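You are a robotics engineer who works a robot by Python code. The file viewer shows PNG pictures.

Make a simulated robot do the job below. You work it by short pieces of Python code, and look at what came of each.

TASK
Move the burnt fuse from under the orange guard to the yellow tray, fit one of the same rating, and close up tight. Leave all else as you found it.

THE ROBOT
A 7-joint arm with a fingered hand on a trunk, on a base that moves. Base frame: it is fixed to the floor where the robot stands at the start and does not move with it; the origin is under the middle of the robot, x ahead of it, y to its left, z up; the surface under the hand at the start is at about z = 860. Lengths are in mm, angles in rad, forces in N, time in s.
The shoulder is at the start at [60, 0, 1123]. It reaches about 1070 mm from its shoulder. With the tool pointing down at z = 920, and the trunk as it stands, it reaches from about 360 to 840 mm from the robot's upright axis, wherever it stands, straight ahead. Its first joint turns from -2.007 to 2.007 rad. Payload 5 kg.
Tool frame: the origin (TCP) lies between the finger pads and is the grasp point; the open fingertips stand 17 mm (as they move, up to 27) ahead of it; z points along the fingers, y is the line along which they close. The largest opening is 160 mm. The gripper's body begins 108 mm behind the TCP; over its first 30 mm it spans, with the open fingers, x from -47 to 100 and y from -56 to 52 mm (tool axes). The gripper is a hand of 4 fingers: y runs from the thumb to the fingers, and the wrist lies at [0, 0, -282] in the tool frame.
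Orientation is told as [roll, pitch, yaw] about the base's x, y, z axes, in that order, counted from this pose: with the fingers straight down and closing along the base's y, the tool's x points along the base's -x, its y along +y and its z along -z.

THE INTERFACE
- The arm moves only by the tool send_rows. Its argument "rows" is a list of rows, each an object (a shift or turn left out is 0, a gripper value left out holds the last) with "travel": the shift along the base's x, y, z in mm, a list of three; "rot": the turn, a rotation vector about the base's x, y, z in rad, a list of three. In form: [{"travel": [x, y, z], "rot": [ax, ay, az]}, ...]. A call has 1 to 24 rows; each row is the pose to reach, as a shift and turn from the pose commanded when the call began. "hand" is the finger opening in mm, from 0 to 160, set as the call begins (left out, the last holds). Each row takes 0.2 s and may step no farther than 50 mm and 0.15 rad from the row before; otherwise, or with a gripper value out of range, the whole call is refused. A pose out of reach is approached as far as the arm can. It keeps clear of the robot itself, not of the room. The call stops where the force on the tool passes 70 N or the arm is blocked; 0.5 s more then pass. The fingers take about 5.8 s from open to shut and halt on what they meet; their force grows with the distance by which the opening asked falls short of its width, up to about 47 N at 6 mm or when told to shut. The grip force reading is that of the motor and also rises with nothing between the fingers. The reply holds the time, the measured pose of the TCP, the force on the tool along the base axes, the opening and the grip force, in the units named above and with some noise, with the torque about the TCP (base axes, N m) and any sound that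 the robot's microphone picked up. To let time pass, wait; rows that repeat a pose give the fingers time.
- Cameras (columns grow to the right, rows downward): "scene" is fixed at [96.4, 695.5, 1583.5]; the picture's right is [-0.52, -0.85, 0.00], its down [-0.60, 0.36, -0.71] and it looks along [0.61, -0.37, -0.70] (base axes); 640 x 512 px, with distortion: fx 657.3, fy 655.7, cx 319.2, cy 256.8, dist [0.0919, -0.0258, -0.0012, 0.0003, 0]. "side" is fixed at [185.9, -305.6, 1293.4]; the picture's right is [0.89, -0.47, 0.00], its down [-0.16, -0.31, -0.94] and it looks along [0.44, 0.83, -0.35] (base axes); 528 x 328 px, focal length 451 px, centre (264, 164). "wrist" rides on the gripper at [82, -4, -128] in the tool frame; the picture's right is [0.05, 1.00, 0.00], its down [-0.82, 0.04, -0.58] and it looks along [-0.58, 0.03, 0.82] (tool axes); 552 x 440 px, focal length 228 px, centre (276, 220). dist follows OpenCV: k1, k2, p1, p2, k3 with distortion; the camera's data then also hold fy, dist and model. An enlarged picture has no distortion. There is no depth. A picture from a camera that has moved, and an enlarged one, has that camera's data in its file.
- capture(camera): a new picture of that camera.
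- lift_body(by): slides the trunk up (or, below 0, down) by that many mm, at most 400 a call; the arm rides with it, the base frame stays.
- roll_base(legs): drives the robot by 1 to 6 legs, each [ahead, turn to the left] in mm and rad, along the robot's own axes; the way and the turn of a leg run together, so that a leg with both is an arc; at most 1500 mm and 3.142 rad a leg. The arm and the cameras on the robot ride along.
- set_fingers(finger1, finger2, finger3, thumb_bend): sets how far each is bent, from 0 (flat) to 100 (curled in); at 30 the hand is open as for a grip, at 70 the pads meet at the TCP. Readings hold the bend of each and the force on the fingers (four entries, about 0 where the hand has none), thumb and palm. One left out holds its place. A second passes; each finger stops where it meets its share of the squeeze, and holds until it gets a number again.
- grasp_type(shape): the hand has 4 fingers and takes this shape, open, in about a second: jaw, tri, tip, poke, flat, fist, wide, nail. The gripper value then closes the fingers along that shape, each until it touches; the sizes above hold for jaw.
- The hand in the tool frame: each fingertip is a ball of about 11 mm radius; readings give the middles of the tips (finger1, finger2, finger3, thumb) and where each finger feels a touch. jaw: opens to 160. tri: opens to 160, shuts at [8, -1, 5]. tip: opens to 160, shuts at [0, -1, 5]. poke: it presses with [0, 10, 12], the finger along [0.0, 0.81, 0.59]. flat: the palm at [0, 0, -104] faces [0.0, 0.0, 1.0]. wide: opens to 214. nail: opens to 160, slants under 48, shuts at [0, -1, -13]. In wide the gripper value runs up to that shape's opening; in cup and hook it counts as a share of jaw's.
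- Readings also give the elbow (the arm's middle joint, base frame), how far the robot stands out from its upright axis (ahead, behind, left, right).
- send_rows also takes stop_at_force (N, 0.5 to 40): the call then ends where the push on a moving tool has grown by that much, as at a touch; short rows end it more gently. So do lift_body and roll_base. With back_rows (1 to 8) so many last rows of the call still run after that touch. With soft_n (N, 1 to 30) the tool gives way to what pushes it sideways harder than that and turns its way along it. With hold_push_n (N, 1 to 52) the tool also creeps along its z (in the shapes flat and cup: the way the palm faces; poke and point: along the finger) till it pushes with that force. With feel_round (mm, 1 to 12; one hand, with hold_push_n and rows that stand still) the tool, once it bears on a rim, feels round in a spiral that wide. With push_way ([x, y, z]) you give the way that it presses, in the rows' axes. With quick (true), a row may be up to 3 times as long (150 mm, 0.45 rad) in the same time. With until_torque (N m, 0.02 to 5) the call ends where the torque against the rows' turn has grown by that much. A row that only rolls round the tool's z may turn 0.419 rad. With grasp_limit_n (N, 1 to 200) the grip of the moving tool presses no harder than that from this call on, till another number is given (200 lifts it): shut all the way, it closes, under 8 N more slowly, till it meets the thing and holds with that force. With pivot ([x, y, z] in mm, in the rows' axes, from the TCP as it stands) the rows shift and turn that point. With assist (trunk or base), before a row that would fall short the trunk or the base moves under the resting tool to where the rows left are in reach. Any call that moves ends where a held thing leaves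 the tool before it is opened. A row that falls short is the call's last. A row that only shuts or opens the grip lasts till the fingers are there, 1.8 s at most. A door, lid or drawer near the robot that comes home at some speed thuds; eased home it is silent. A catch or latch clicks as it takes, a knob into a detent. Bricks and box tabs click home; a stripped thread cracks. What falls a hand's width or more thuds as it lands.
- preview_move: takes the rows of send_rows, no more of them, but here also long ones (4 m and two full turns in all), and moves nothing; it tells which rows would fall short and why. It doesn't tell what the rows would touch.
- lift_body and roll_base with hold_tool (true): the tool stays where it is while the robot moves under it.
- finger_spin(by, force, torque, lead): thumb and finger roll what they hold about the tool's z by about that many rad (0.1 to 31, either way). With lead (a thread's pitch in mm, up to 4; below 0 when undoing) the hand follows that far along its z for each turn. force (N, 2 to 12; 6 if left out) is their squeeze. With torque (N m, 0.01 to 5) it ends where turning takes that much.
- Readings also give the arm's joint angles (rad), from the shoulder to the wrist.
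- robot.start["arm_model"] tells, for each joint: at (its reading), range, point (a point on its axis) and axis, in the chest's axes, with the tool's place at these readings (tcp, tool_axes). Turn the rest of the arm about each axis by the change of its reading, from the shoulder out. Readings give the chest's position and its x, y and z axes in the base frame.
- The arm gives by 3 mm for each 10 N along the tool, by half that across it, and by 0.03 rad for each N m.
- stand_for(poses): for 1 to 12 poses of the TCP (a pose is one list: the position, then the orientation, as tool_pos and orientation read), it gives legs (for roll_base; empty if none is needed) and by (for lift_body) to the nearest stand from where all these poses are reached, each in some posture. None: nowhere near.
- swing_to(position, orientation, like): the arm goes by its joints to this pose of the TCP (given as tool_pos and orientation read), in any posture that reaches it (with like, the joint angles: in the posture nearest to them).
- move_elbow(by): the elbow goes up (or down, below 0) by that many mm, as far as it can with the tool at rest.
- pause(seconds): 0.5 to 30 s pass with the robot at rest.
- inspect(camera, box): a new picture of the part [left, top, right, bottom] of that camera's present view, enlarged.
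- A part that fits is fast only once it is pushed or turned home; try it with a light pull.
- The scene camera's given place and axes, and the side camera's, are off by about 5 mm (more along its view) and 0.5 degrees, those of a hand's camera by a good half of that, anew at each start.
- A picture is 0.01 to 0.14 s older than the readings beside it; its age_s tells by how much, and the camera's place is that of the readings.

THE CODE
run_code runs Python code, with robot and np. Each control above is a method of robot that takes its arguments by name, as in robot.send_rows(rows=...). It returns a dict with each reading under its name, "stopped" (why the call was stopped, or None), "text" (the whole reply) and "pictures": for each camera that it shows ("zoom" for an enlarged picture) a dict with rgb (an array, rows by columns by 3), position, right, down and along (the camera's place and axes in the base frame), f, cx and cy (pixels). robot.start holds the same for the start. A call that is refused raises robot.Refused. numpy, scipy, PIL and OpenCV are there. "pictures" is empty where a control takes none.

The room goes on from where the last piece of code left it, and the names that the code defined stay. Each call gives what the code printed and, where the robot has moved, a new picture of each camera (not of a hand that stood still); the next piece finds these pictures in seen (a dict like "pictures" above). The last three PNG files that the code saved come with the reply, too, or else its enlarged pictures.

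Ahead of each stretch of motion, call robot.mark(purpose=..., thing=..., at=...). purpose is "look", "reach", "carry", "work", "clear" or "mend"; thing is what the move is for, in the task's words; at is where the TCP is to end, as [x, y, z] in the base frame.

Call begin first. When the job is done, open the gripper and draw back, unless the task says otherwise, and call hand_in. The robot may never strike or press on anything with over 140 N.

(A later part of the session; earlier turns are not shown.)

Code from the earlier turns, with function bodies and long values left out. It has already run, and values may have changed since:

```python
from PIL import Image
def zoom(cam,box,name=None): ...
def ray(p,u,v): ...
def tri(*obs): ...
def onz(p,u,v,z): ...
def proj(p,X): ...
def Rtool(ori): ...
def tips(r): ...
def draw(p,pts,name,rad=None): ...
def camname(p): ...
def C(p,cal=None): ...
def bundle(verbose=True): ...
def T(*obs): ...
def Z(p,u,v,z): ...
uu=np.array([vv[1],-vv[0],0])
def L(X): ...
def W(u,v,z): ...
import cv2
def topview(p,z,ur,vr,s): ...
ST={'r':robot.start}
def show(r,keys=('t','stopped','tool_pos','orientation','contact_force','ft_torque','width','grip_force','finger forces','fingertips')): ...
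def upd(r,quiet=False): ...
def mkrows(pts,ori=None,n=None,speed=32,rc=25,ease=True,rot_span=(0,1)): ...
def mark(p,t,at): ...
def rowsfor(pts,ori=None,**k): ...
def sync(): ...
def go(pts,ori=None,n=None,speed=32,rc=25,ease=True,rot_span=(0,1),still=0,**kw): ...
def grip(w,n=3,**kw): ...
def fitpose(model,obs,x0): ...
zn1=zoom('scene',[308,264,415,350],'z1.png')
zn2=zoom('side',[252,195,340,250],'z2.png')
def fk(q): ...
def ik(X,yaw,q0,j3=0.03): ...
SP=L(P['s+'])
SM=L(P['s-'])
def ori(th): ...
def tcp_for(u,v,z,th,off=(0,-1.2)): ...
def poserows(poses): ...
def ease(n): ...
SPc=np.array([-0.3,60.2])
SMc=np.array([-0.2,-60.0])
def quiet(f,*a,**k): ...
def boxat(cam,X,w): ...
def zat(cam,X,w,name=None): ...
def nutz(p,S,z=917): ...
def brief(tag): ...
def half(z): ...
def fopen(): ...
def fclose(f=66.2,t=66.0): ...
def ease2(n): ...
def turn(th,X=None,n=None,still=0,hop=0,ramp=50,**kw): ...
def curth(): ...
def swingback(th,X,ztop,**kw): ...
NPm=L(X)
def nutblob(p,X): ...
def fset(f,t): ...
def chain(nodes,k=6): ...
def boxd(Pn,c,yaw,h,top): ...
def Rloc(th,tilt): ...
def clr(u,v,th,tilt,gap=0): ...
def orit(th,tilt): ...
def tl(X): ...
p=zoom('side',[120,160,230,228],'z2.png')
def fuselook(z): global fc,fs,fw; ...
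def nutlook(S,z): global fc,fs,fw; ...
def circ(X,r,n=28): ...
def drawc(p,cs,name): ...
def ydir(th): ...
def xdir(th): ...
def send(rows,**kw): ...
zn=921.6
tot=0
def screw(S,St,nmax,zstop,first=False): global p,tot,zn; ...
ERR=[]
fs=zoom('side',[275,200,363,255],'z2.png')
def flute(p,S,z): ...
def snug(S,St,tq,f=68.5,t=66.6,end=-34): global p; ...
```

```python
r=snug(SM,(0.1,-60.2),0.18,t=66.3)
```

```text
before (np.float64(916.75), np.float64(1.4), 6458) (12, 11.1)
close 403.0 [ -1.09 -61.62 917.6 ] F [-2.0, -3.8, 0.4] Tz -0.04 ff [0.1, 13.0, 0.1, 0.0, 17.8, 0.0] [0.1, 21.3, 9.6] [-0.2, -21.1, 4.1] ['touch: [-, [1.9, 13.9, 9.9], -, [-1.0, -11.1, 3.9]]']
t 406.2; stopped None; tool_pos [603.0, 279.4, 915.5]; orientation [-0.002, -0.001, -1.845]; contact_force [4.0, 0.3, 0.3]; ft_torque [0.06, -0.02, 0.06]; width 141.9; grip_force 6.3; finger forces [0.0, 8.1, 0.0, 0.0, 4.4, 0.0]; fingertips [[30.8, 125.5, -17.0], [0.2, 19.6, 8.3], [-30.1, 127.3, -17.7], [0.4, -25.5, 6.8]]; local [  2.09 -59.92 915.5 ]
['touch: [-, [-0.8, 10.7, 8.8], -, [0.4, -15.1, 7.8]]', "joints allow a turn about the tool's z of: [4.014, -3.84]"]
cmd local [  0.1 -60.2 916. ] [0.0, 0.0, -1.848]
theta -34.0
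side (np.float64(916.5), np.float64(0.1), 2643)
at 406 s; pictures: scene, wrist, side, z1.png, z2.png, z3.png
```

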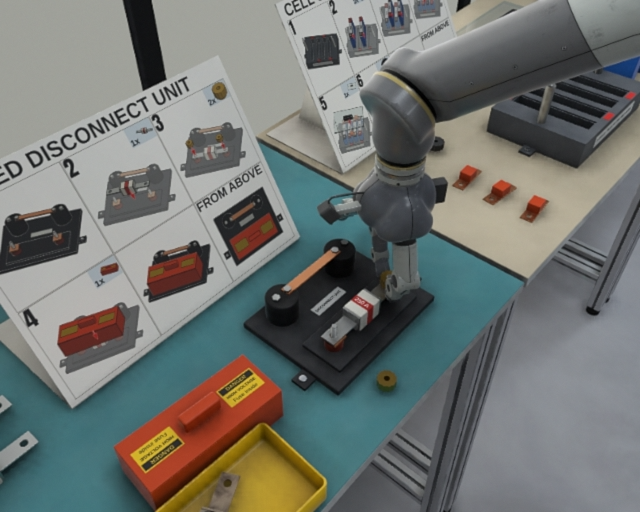

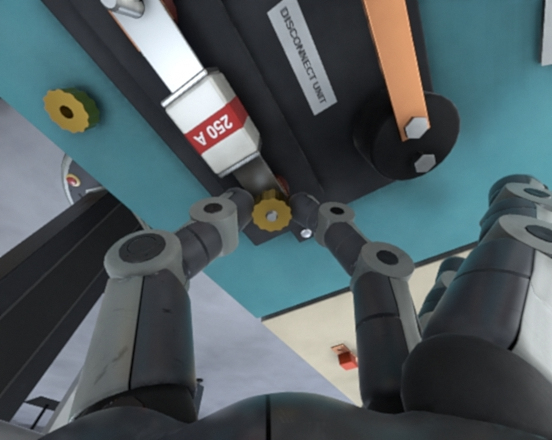

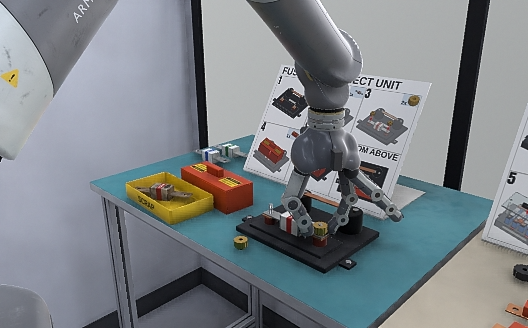

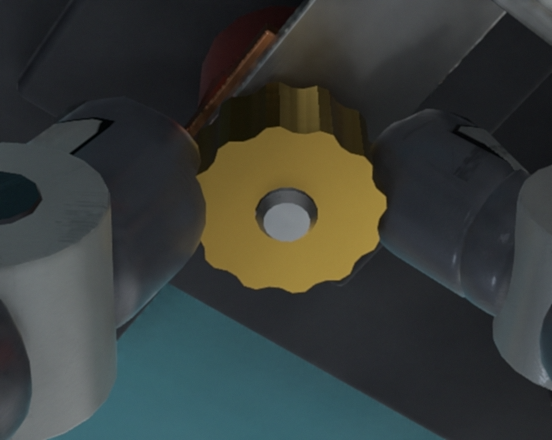

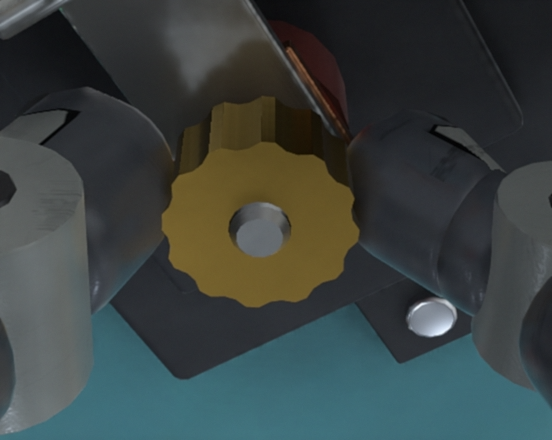

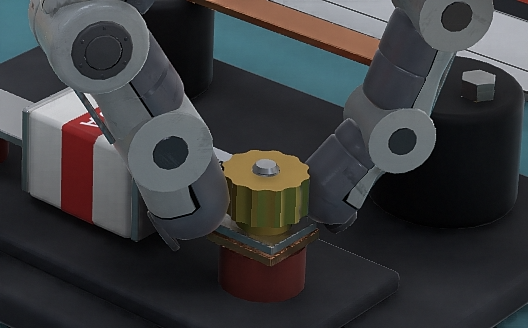

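```python
fs=zat('side',W(SM[0],SM[1],918),88)
print(flute(fs,SM,916.5),flute(zn2,SM,916.55),flute(zn2,SP,916.7))
r=snug(SM,(0.1,-60.2),0.25,f=71,t=67,end=4)
```

```text
(12, 23.9) (12, 3.7) (12, 3.7)
before (np.float64(916.7), np.float64(1.5), 6436) (12, 24.3)
close 409.9 [ -2.04 -62.26 917.5 ] F [-5.2, -5.1, 1.2] Tz 0.0 ff [0.0, 14.5, 0.1, 0.0, 20.8, 0.0] [-0.5, 21.8, 9.5] [0.2, -20.3, 5.3] ['touch: [-, [-0.2, 15.6, 10.1], -, [-0.1, -10.3, 5.1]]']
t 414.2; stopped None; tool_pos [599.5, 274.4, 915.3]; orientation [-0.003, -0.001, -1.186]; contact_force [-5.6, -6.8, -0.5]; ft_torque [0.0, -0.06, 0.07]; width 134.9; grip_force 17.1; finger forces [0.1, 12.5, 0.1, 0.1, 21.3, 0.0]; fingertips [[30.8, 125.5, -17.0], [0.2, 22.9, 9.7], [-30.1, 127.3, -17.7], [0.2, -18.2, 5.0]]; local [ -2.79 -63.59 915.3 ]
['touch: [-, [1.8, 15.8, 10.3], -, [1.7, -10.3, 3.6]]', "joints allow a turn about the tool's z of: [4.712, -3.142]"]
cmd local [  0.1 -60.2 916. ] [0.0, 0.0, -1.185]
theta 4.0
side None
at 414 s; pictures: scene, wrist, side, z1.png, z2.png, z3.png
```

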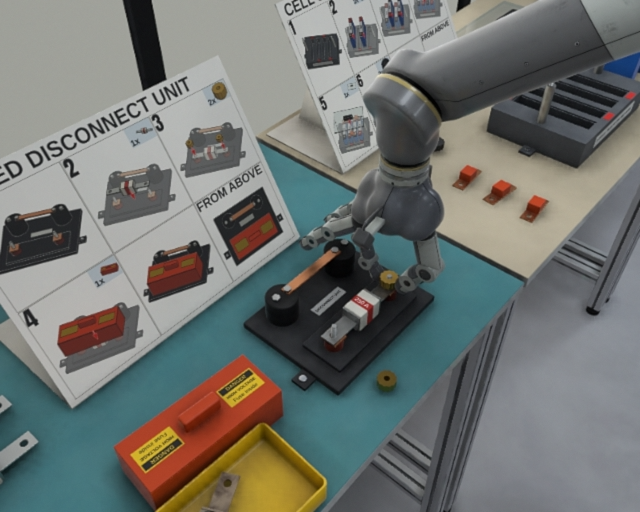

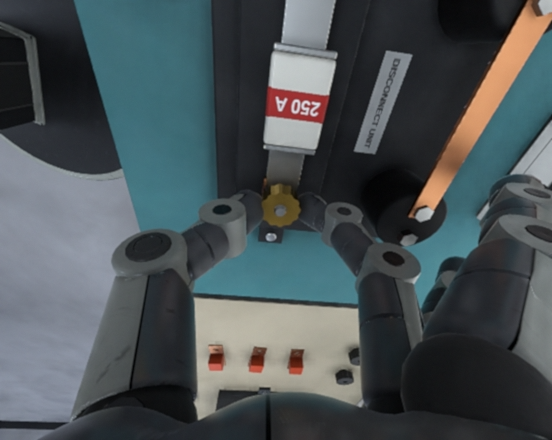

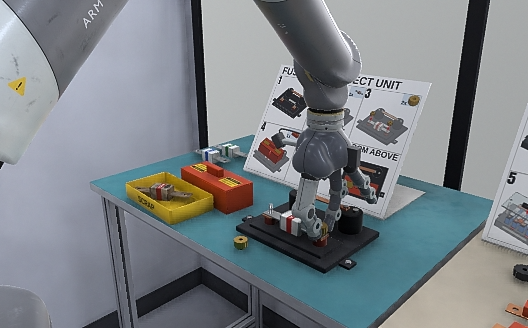

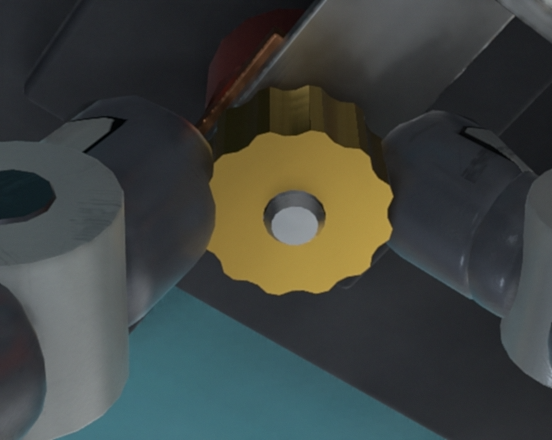

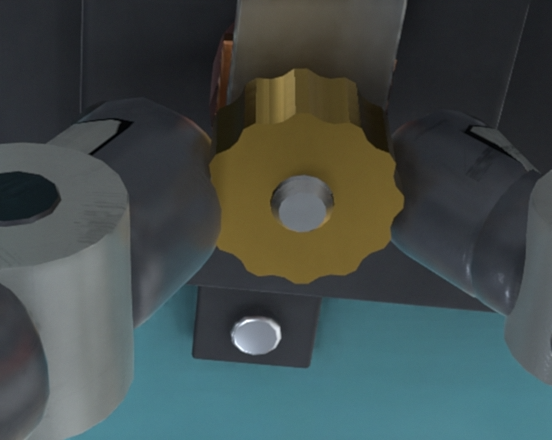

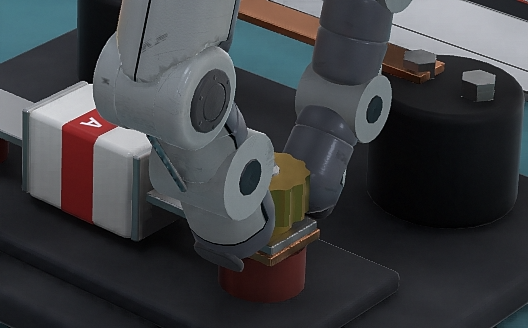

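```python
p=zoom('scene',[308,264,415,350],'z1.png');m=nutz(p,SM,916.6);print(m,flute(p,SM,m[0]),nutz(zn1,SM,916.6))
a=Image.fromarray(zn1['rgb']).crop((410,20,570,200)).resize((480,540),Image.LANCZOS);b=Image.fromarray(p['rgb']).crop((410,20,570,200)).resize((480,540),Image.LANCZOS)
im=Image.new('RGB',(960,540));im.paste(a,(0,0));im.paste(b,(480,0));im.save('z2.png')
```

```text
(np.float64(916.65), np.float64(0.1), 6129) (12, 7.6) (np.float64(916.65), np.float64(1.4), 6321)
at 414 s; pictures: z1.png, z2.png
```

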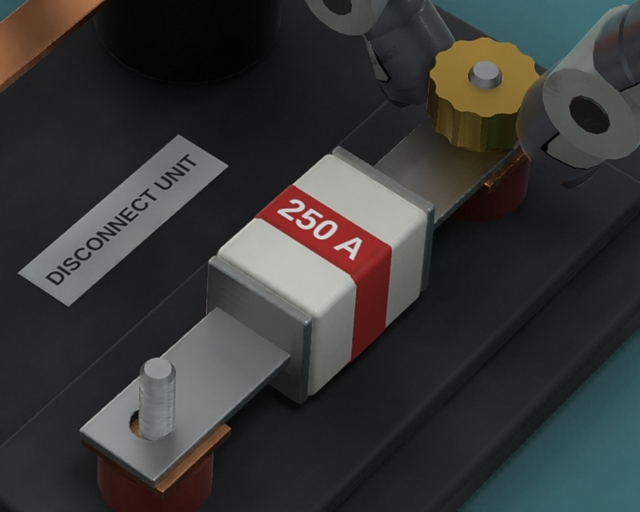

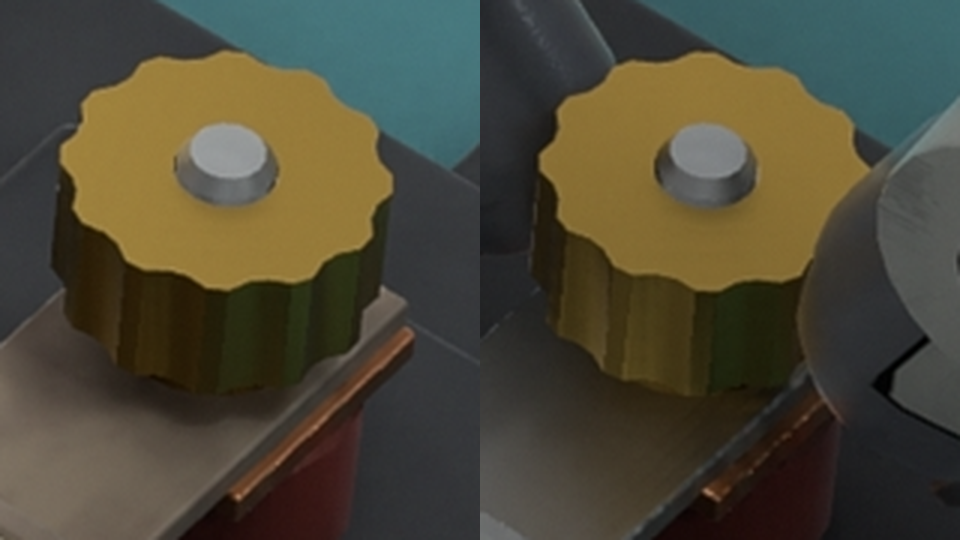

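```python
fopen()
r=swingback(170,W(-0.2,-60.2,915),934,until_torque=0.3);print(r['joint angles'])
fs=zat('side',W(SM[0],SM[1],918),88,'z2.png');print(nutz(fs,SM,916.5),flute(fs,SM,916.5));fw=zoom('wrist',[220,170,330,258],'z1.png')
```

```text
t 417.4; stopped None; tool_pos [601.0, 278.0, 914.2]; orientation [0.001, 0.0, 1.717]; contact_force [-0.2, -0.4, -0.5]; ft_torque [0.0, 0.02, 0.04]; width 144.7; grip_force 0.0; finger forces [0.0, 0.1, 0.0, 0.1, 0.1, 0.1]; fingertips [[30.8, 125.5, -17.0], [0.2, 27.5, 7.0], [-30.1, 127.3, -17.7], [-0.2, -28.7, 3.9]]; local [ -0.24 -60.63 914.2 ]
["joints allow a turn about the tool's z of: [6.283, -0.349]"]
cmd local [ -0.2 -60.2 915. ] [0.0, 0.0, 1.712]
[-0.026, 0.771, 0.658, 1.548, -0.85, 1.18, -2.775]
(np.float64(916.5), np.float64(0.5), 2634) (12, 7.3)
at 417 s; pictures: scene, wrist, side, z2.png, z1.png
```

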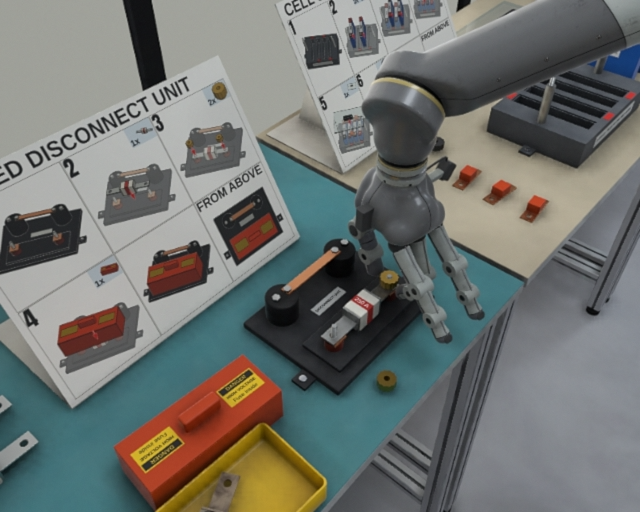

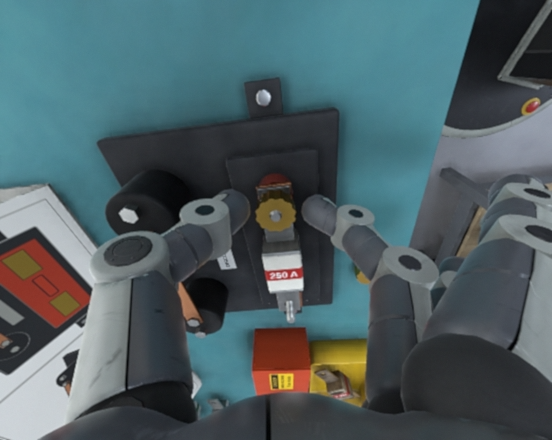

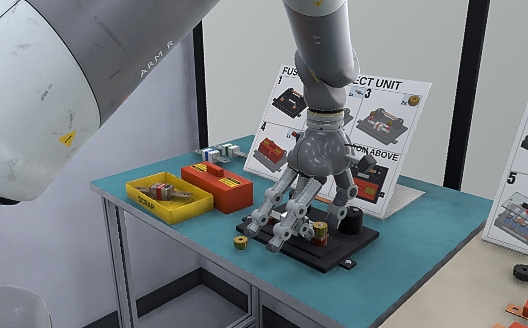

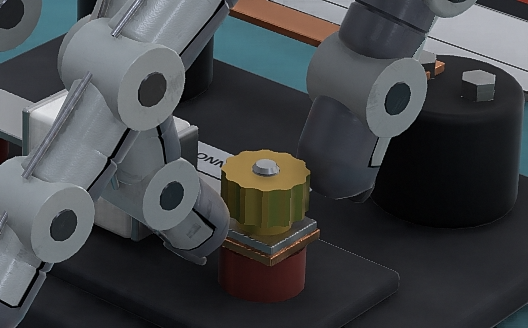

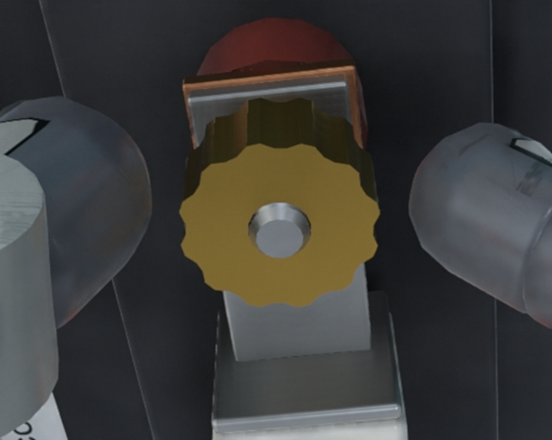

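```python
r=go([W(-0.2,-60.2,939)],ori(170),n=1,still=1,hand=33,grasp_limit_n=30)
print(r['bend'])
```

```text
t 418.1; stopped None; tool_pos [601.3, 279.7, 937.9]; orientation [-0.001, -0.002, 1.712]; contact_force [0.3, 0.1, -0.3]; ft_torque [0.0, 0.03, 0.0]; width 33.4; grip_force 0.0; finger forces [0.1, 0.0, 0.0, 0.0, 0.1, 0.0]; fingertips [[30.1, 124.0, -14.7], [-0.4, 26.9, 6.1], [-29.8, 125.3, -15.0], [-0.2, -28.7, 3.9]]; local [  0.57 -59.11 937.9 ]
["joints allow a turn about the tool's z of: [6.283, -0.349]"]
cmd local [ -0.2 -60.2 939. ] [0.0, 0.0, 1.712]
[2.0, 62.0, 1.0, 61.0]
at 418 s; pictures: scene, wrist, side
```

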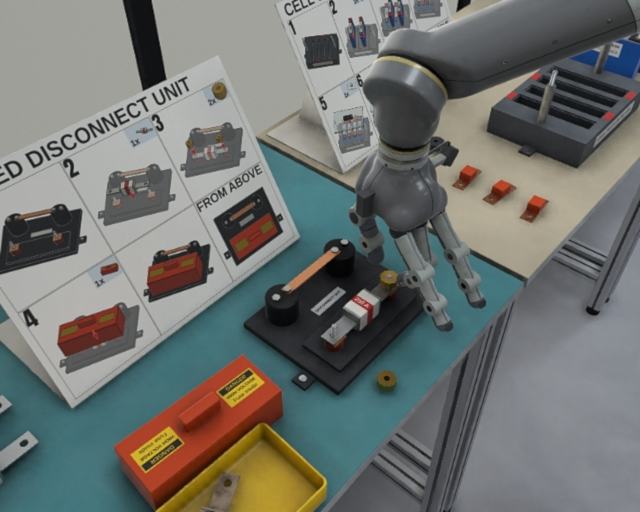

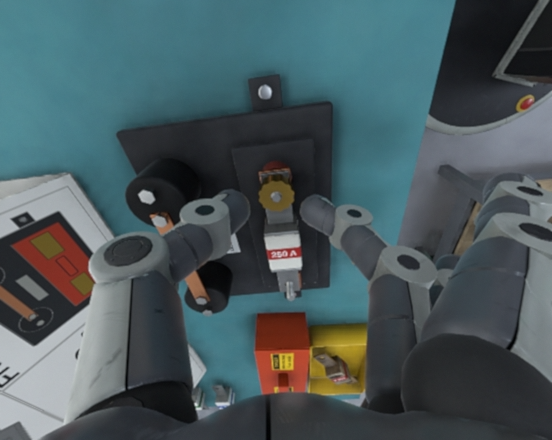

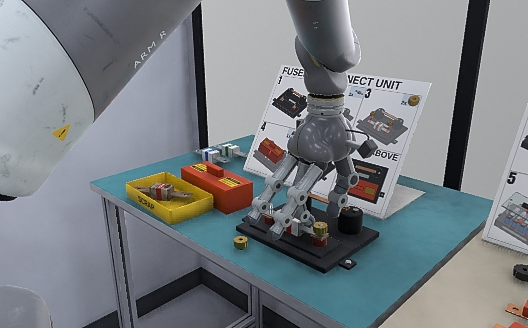

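```python
Xn=W(-0.2,-60.4,914.5)
r=quiet(go,[Xn+0.8*ydir(170)],ori(170),n=3)
r=grip(0,n=2,grasp_limit_n=30)
fw=zoom('wrist',[220,170,330,258],'z1.png');fs=zat('side',W(SM[0],SM[1],918),88);print(flute(fs,SM,916.5))
if min(r['finger forces'][1],r['finger forces'][4])>12:
    r=turn(148,Xn+0.8*ydir(148),n=8,until_torque=0.3);print(curth())
    fw=zoom('wrist',[220,170,330,258],'z2.png');fs=zat('side',W(SM[0],SM[1],918),88,'z3.png');print(nutz(fs,SM,916.5),flute(fs,SM,916.5))
```

```text
t 420.7; stopped None; tool_pos [600.3, 279.0, 913.4]; orientation [0.001, -0.002, 1.712]; contact_force [-0.5, -0.2, 0.0]; ft_torque [-0.04, 0.08, 0.0]; width 21.3; grip_force 30.0; finger forces [0.0, 27.5, 0.0, 0.0, 27.1, 0.0]; fingertips [[29.9, 108.1, -2.4], [-0.5, 18.9, 5.7], [-29.7, 108.5, -2.0], [0.0, -21.5, 3.0]]; local [ -0.6  -59.46 913.4 ]
['mean force: [-0.52, -0.02, 0.22]', 'touch: [-, [0.1, 11.5, 6.0], -, [0.7, -12.5, 3.4]]', "joints allow a turn about the tool's z of: [6.283, -0.349]"]
cmd local [ -0.99 -60.26 914.5 ] [0.0, 0.0, 1.712]
(12, 7.8)
t 423.3; stopped stopped in row 7: the torque grew by the amount asked; the commanded pose is now the measured one; tool_pos [600.3, 279.4, 913.4]; orientation [0.004, -0.003, 1.43]; contact_force [-0.8, -0.6, -0.1]; ft_torque [0.02, 0.05, 0.25]; width 21.0; grip_force 29.9; finger forces [0.1, 29.0, 0.0, 0.0, 28.5, 0.0]; fingertips [[29.6, 93.6, 4.6], [-0.5, 18.9, 5.7], [-30.2, 98.2, 3.7], [0.0, -21.5, 3.0]]; local [ -0.47 -59.08 913.4 ]
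['touch: [-, [-1.7, 11.5, 6.4], -, [0.7, -13.2, 3.0]]', "joints allow a turn about the tool's z of: [6.283, -0.524]", 'stopped in row 7: the torque grew by the amount asked; the commanded pose is now the measured one']
cmd local [ -0.47 -59.08 913.4 ] [0.004, -0.003, 1.43]
153.84096337355584
(np.float64(916.3), np.float64(1.6), 2535) (12, 28.6)
at 423 s; pictures: scene, wrist, side, z1.png, z2.png, z3.png
```

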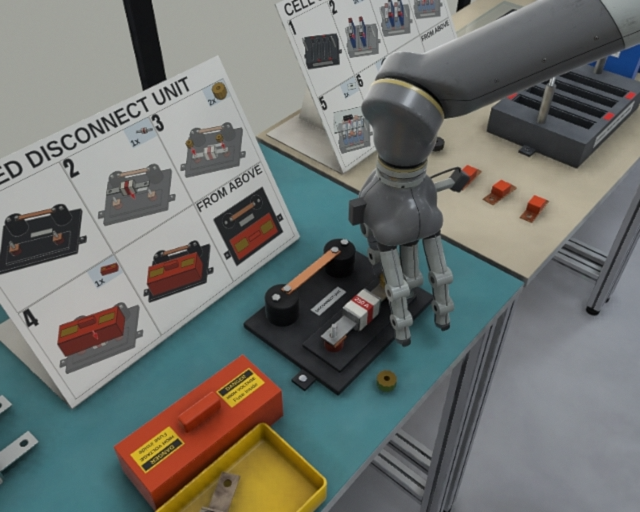

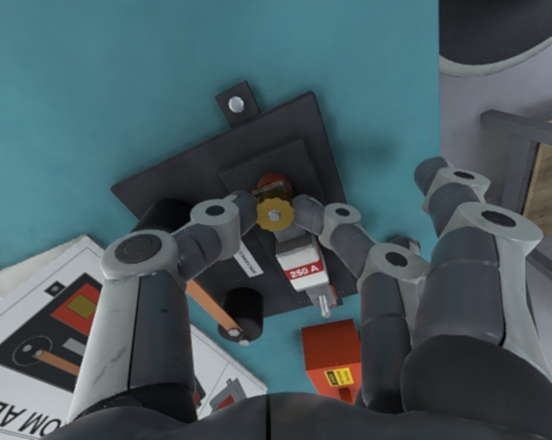

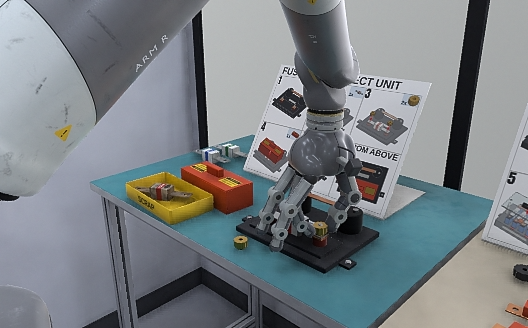

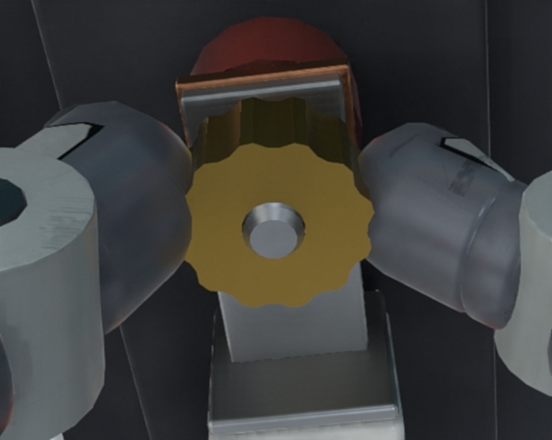

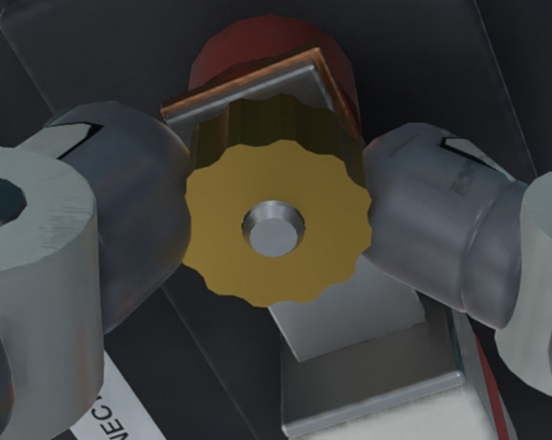

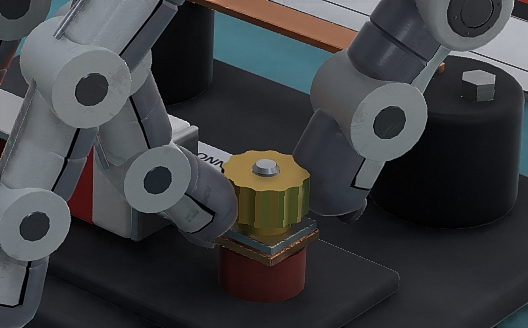

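```python
mark('clear','right thumb nut',W(*SMc,950))
ST['cmd']=Xn+0.8*ydir(154)+0.5*(np.array(ST['r']['tool_pos'])-(Xn+0.8*ydir(154)))
r=quiet(grip,36,n=1);brief('open')
mark('reach','left thumb nut',W(NPm[0],NPm[1],880))
r=go([W(-1,-60,952),W(NPm[0],NPm[1],952),W(NPm[0],NPm[1]+0.3,902)],orit(92,0.04),rc=22,speed=30,rot_span=(0.17,0.85))
c=zoom('wrist',[220,150,330,238],'z1.png');fs=zoom('side',[252,195,340,250],'z2.png');fc=zoom('scene',[308,264,415,350],'z3.png')
bl=nutblob(c,W(*NPm));print(bl,L(Z(c,bl[1],bl[2],878)),NPm);print(nutz(fs,SM,916.5),flute(fs,SM,916.5))
```

```text
open 424.8 [ -0.35 -59.02 913.4 ] F [-0.5, -0.5, 0.4] Tz 0.03 ff [0.0, 0.0, 0.1, 0.0, 0.0, 0.0] [1.1, 29.0, 7.0] [0.0, -31.4, 4.0] []
t 428.1; stopped None; tool_pos [482.0, 363.7, 900.9]; orientation [0.039, 0.007, 0.343]; contact_force [0.0, -0.3, -0.7]; ft_torque [0.0, 0.02, -0.01]; width 36.5; grip_force 0.1; finger forces [0.1, 0.0, 0.1, 0.1, 0.1, 0.1]; fingertips [[29.9, 125.7, -14.8], [1.1, 29.0, 7.0], [-30.5, 124.0, -14.8], [0.0, -31.4, 4.0]]; local [-86.75  57.78 900.9 ]
["joints allow a turn about the tool's z of: [6.109, -2.094]"]
cmd local [-86.29  55.84 902.  ] [0.04, 0.0, 0.351]
(np.float64(7.238756030755655), np.float64(260.9974816157953), np.float64(232.1194721466707), 19854) [-85.92  56.68 878.  ] [-86.29  55.54 878.18]
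(np.float64(916.5), np.float64(0.1), 2620) (12, 29.2)
at 428 s; pictures: scene, wrist, side, z1.png, z2.png, z3.png
```

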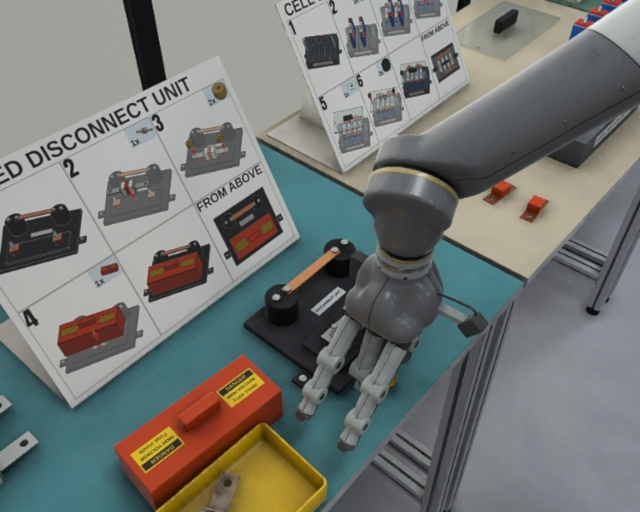

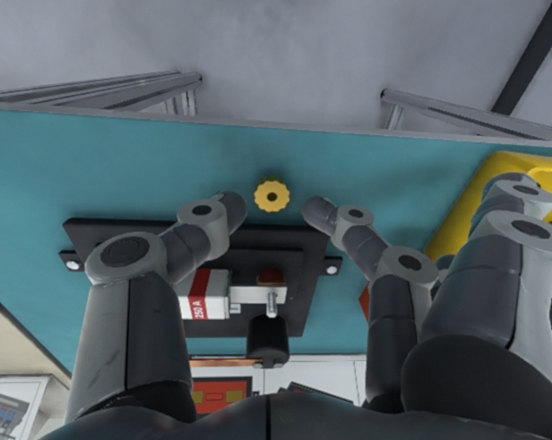

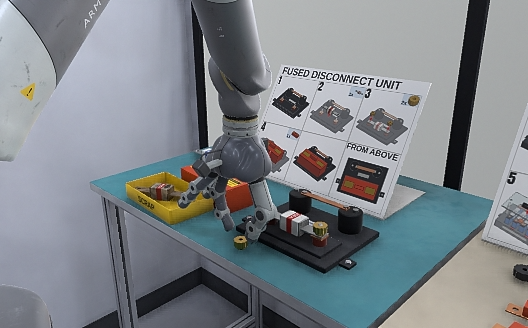

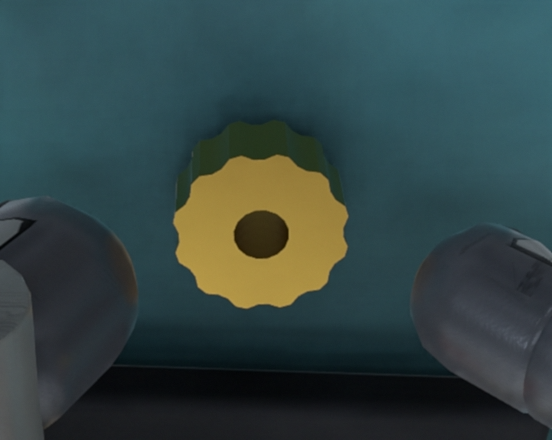

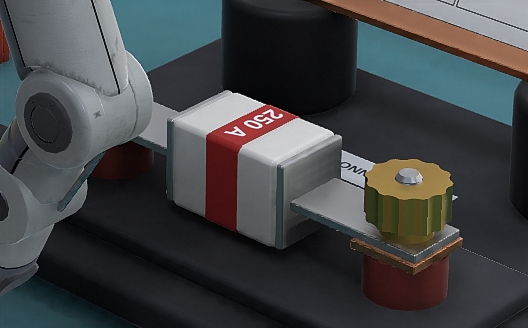

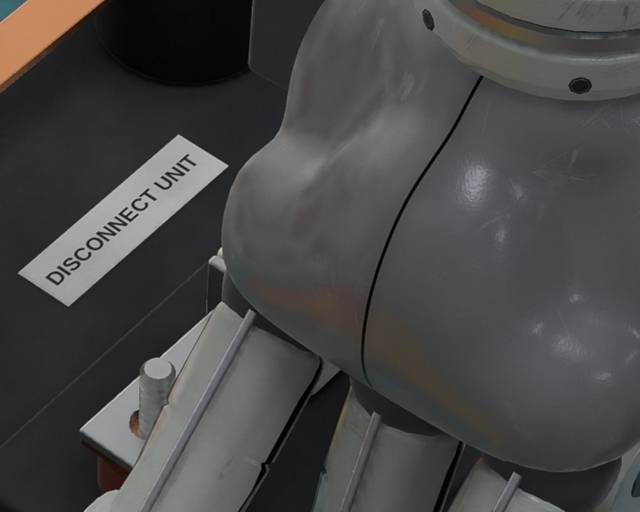

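```python
Xp=W(NPm[0],NPm[1]+0.3,880.3)+0.7*xdir(92)-1.3*ydir(92)
r=go([Xp+[0,0,6],Xp],orit(92,0.04),n=6,stop_at_force=2.5)
c=zoom('wrist',[220,170,330,258],'z1.png');print(nutblob(c,W(*NPm)))
```

```text
t 429.6; stopped None; tool_pos [483.7, 361.0, 881.3]; orientation [0.039, 0.007, 0.343]; contact_force [0.7, -0.2, 0.5]; ft_torque [-0.04, -0.02, -0.02]; width 36.5; grip_force 0.1; finger forces [0.0, 0.0, 0.1, 0.1, 0.1, 0.0]; fingertips [[29.9, 125.7, -14.8], [1.1, 29.0, 7.0], [-30.5, 124.0, -14.8], [0.0, -31.4, 4.0]]; local [-85.97  54.69 881.3 ]
["joints allow a turn about the tool's z of: [5.934, -2.094]"]
cmd local [-86.94  54.51 880.3 ] [0.04, 0.0, 0.351]
(np.float64(10.471440299895539), np.float64(279.59114359415304), np.float64(213.0555030094583), 23260)
at 430 s; pictures: scene, wrist, side, z1.png
```

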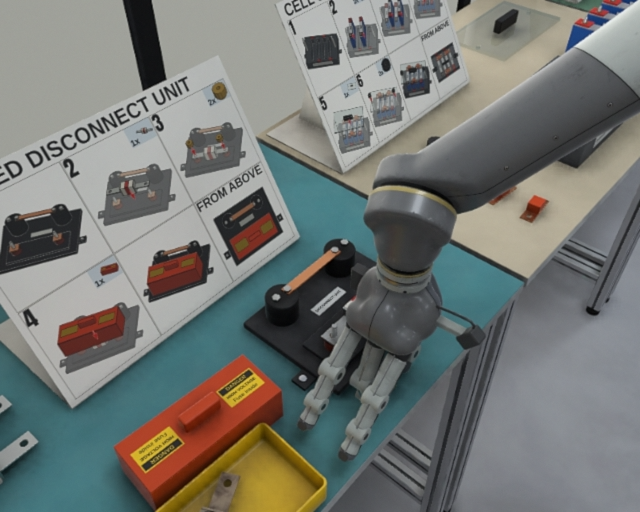

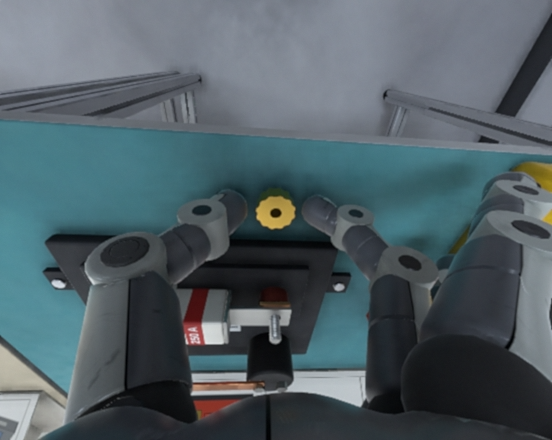

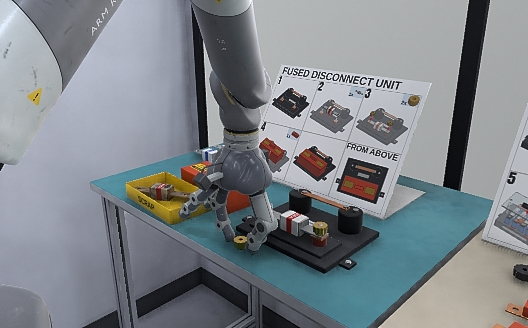

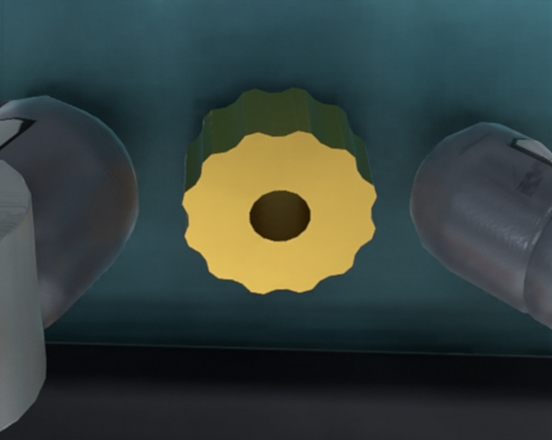

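```python
r=fclose(66,65.7);brief('close')
mark('carry','left thumb nut',W(*SPc,924))
if min(r['finger forces'][1],r['finger forces'][4])>4:
    Xs=W(SP[0],SP[1],943)-1.0*ydir(46)
    r=go([ST['cmd']+[0,0,72],Xs+[0,0,11],Xs],orit(46,0.04),rc=25,speed=26,rot_span=(0.3,0.92),grasp_limit_n=45)
nutlook(SP,930)
```

```text
close 430.8 [-87.39  55.16 880.5 ] F [-0.1, -0.3, 1.1] Tz -0.02 ff [0.0, 7.7, 0.0, 0.1, 8.3, 0.1] [-0.1, 20.1, 6.7] [-0.2, -22.8, 4.8] ['touch: [-, [-0.6, 12.2, 7.3], -, [0.1, -13.4, 6.4]]']
t 433.6; stopped None; tool_pos [565.2, 390.8, 942.7]; orientation [0.038, -0.003, -0.462]; contact_force [0.0, 0.7, -0.1]; ft_torque [-0.01, 0.02, 0.03]; width 141.4; grip_force 7.0; finger forces [0.1, 6.5, 0.0, 0.0, 6.5, 0.1]; fingertips [[29.3, 125.9, -16.8], [0.1, 18.2, 6.2], [-30.2, 126.0, -16.9], [0.1, -25.6, 4.2]]; local [  0.76  57.71 942.7 ]
['touch: [-, [0.0, 10.0, 7.1], -, [0.0, -15.1, 4.5]]', "joints allow a turn about the tool's z of: [5.411, -2.618]"]
cmd local [ -1.21  59.27 943.  ] [0.04, 0.0, -0.452]
at 434 s; pictures: scene, wrist, side, z1.png, z2.png, z3.png
```

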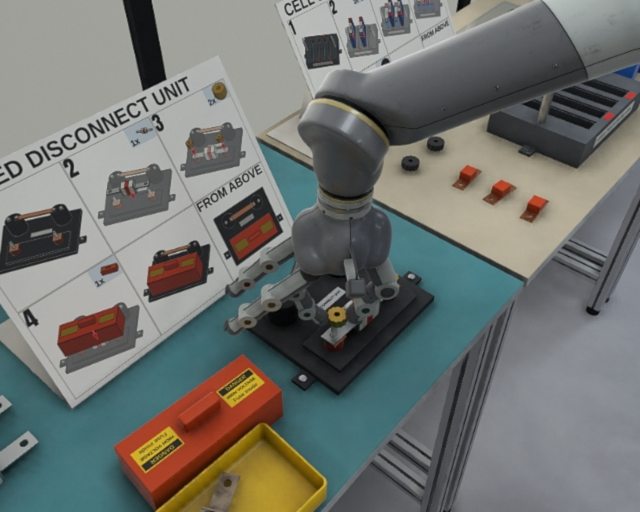

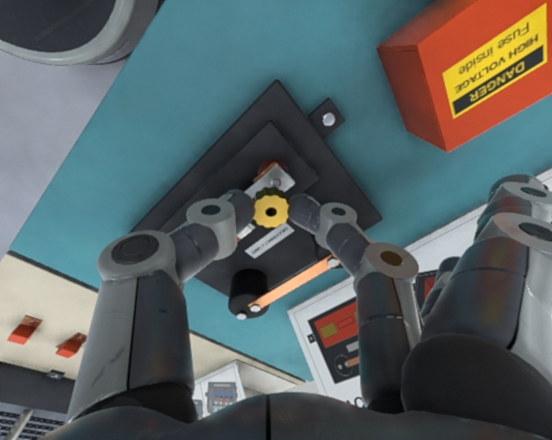

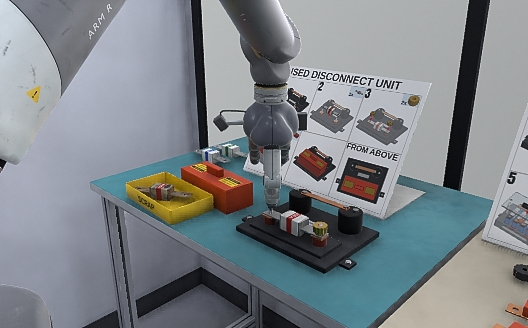

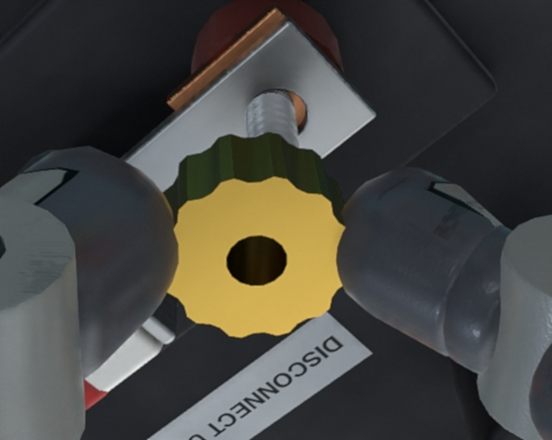

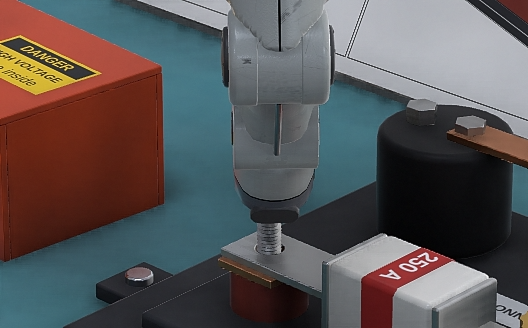

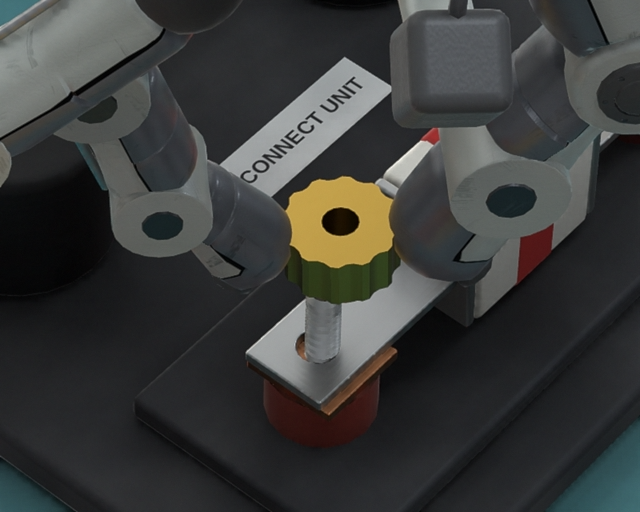

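```python
for z in (939,940,941):
    d=Z(fc,340.5,221,z)-W(SP[0],SP[1],z);d2=Z(fw,257,260,z)-W(SP[0],SP[1],z);print(z,d@xdir(46),d@ydir(46),d2@xdir(46),d2@ydir(46))
r=go([ST['cmd']+3.5*ydir(46)+0.5*xdir(46)-[0,0,1]],None,n=2)
nutlook(SP,930)
cs=[(W(SP[0],SP[1],z),r_) for z,r_ in [(939.3,13),(939.3,4.2),(927.3,13),(899.5,4)]]
drawc(fs,cs,'z2.png');drawc(fc,cs,'z3.png')
for n,bx in (('z2.png',(180,100,360,280)),('z3.png',(230,170,420,380))):
    im=Image.open(n).crop(bx);im.resize((im.width*3,im.height*3),Image.LANCZOS).save(n)
```

```text
939 -2.3377123401290363 -3.7934994752830384 -2.42039600774451 -4.312696650999334
940 -1.4837622783825883 -3.6821470933683673 -1.7618673672411387 -4.354313626133296
941 -0.629812216636243 -3.570794711453646 -1.103338726737767 -4.395930601267257
t 434.3; stopped None; tool_pos [564.0, 396.2, 942.4]; orientation [0.038, -0.003, -0.46]; contact_force [0.4, -0.2, -0.2]; ft_torque [0.03, 0.04, -0.01]; width 141.3; grip_force 6.0; finger forces [0.1, 6.6, 0.0, 0.0, 6.5, 0.0]; fingertips [[29.3, 125.9, -16.8], [0.1, 18.2, 6.2], [-30.2, 126.0, -16.9], [0.1, -25.6, 4.2]]; local [  1.29  63.21 942.4 ]
['touch: [-, [-0.6, 9.1, 6.8], -, [-0.9, -14.5, 4.7]]', "joints allow a turn about the tool's z of: [5.411, -2.618]"]
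cmd local [  0.86  62.14 942.  ] [0.04, 0.0, -0.452]
at 434 s; pictures: scene, wrist, side, z1.png, z2.png, z3.png
```

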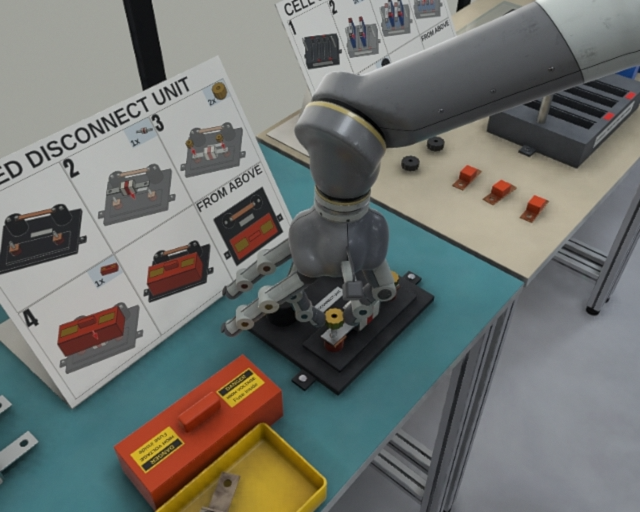

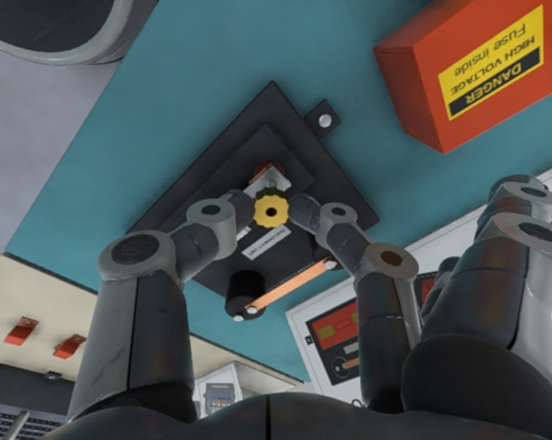

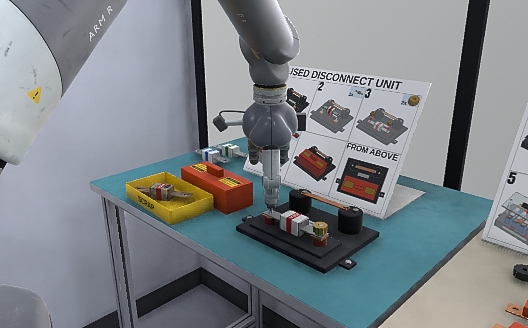

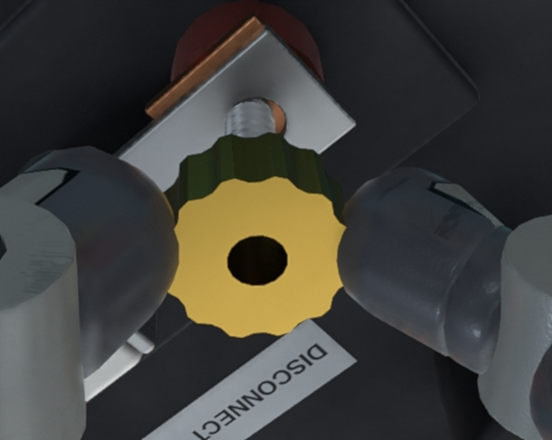

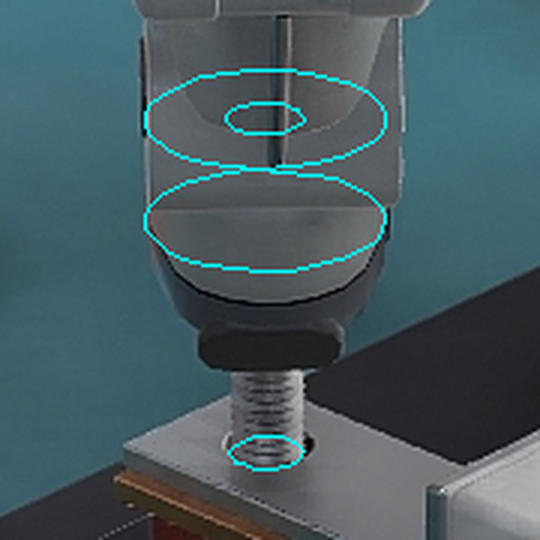

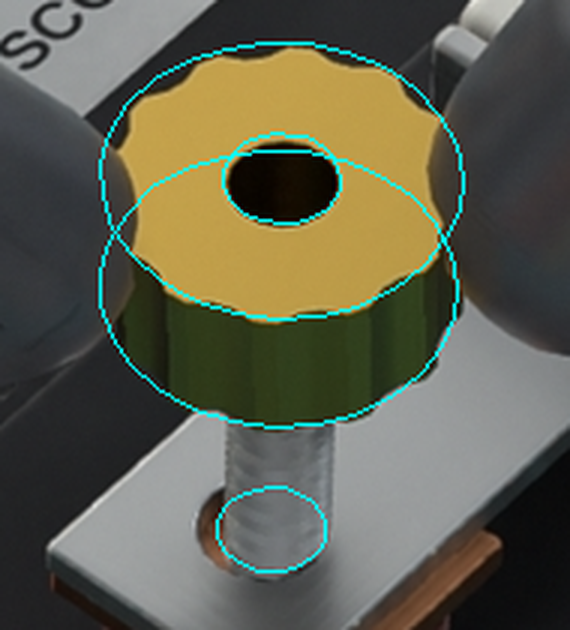

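```python
r=go([ST['cmd']-[0,0,19]+0.2*ydir(46)],None,n=10,ease=False,stop_at_force=3)
nutlook(SP,920);print(nutz(fc,SP,922))
```

```text
t 437.0; stopped stopped in row 10: the force on the tool changed by as much as was asked; the commanded pose now lies on the row's line, as far along as the tool got; tool_pos [563.3, 394.5, 925.7]; orientation [0.035, -0.004, -0.461]; contact_force [-3.4, -6.6, 2.9]; ft_torque [-0.07, 0.06, -0.01]; width 138.7; grip_force 5.2; finger forces [0.1, 1.2, 0.0, 0.0, 8.7, 0.1]; fingertips [[29.3, 125.9, -16.8], [-0.2, 21.4, 5.1], [-30.2, 126.0, -16.9], [-0.7, -23.0, 4.9]]; local [  0.1   61.81 925.7 ]
['touch: [-, [0.2, 12.1, 4.1], -, [0.4, -12.5, 5.3]]', "joints allow a turn about the tool's z of: [5.236, -2.618]", "stopped in row 10: the force on the tool changed by as much as was asked; the commanded pose now lies on the row's line, as far along as the tool got"]
cmd local [  0.98  62.26 925.75] [0.04, 0.0, -0.452]
(np.float64(921.5), np.float64(0.5), 7665)
at 437 s; pictures: scene, wrist, side, z1.png, z2.png, z3.png
```

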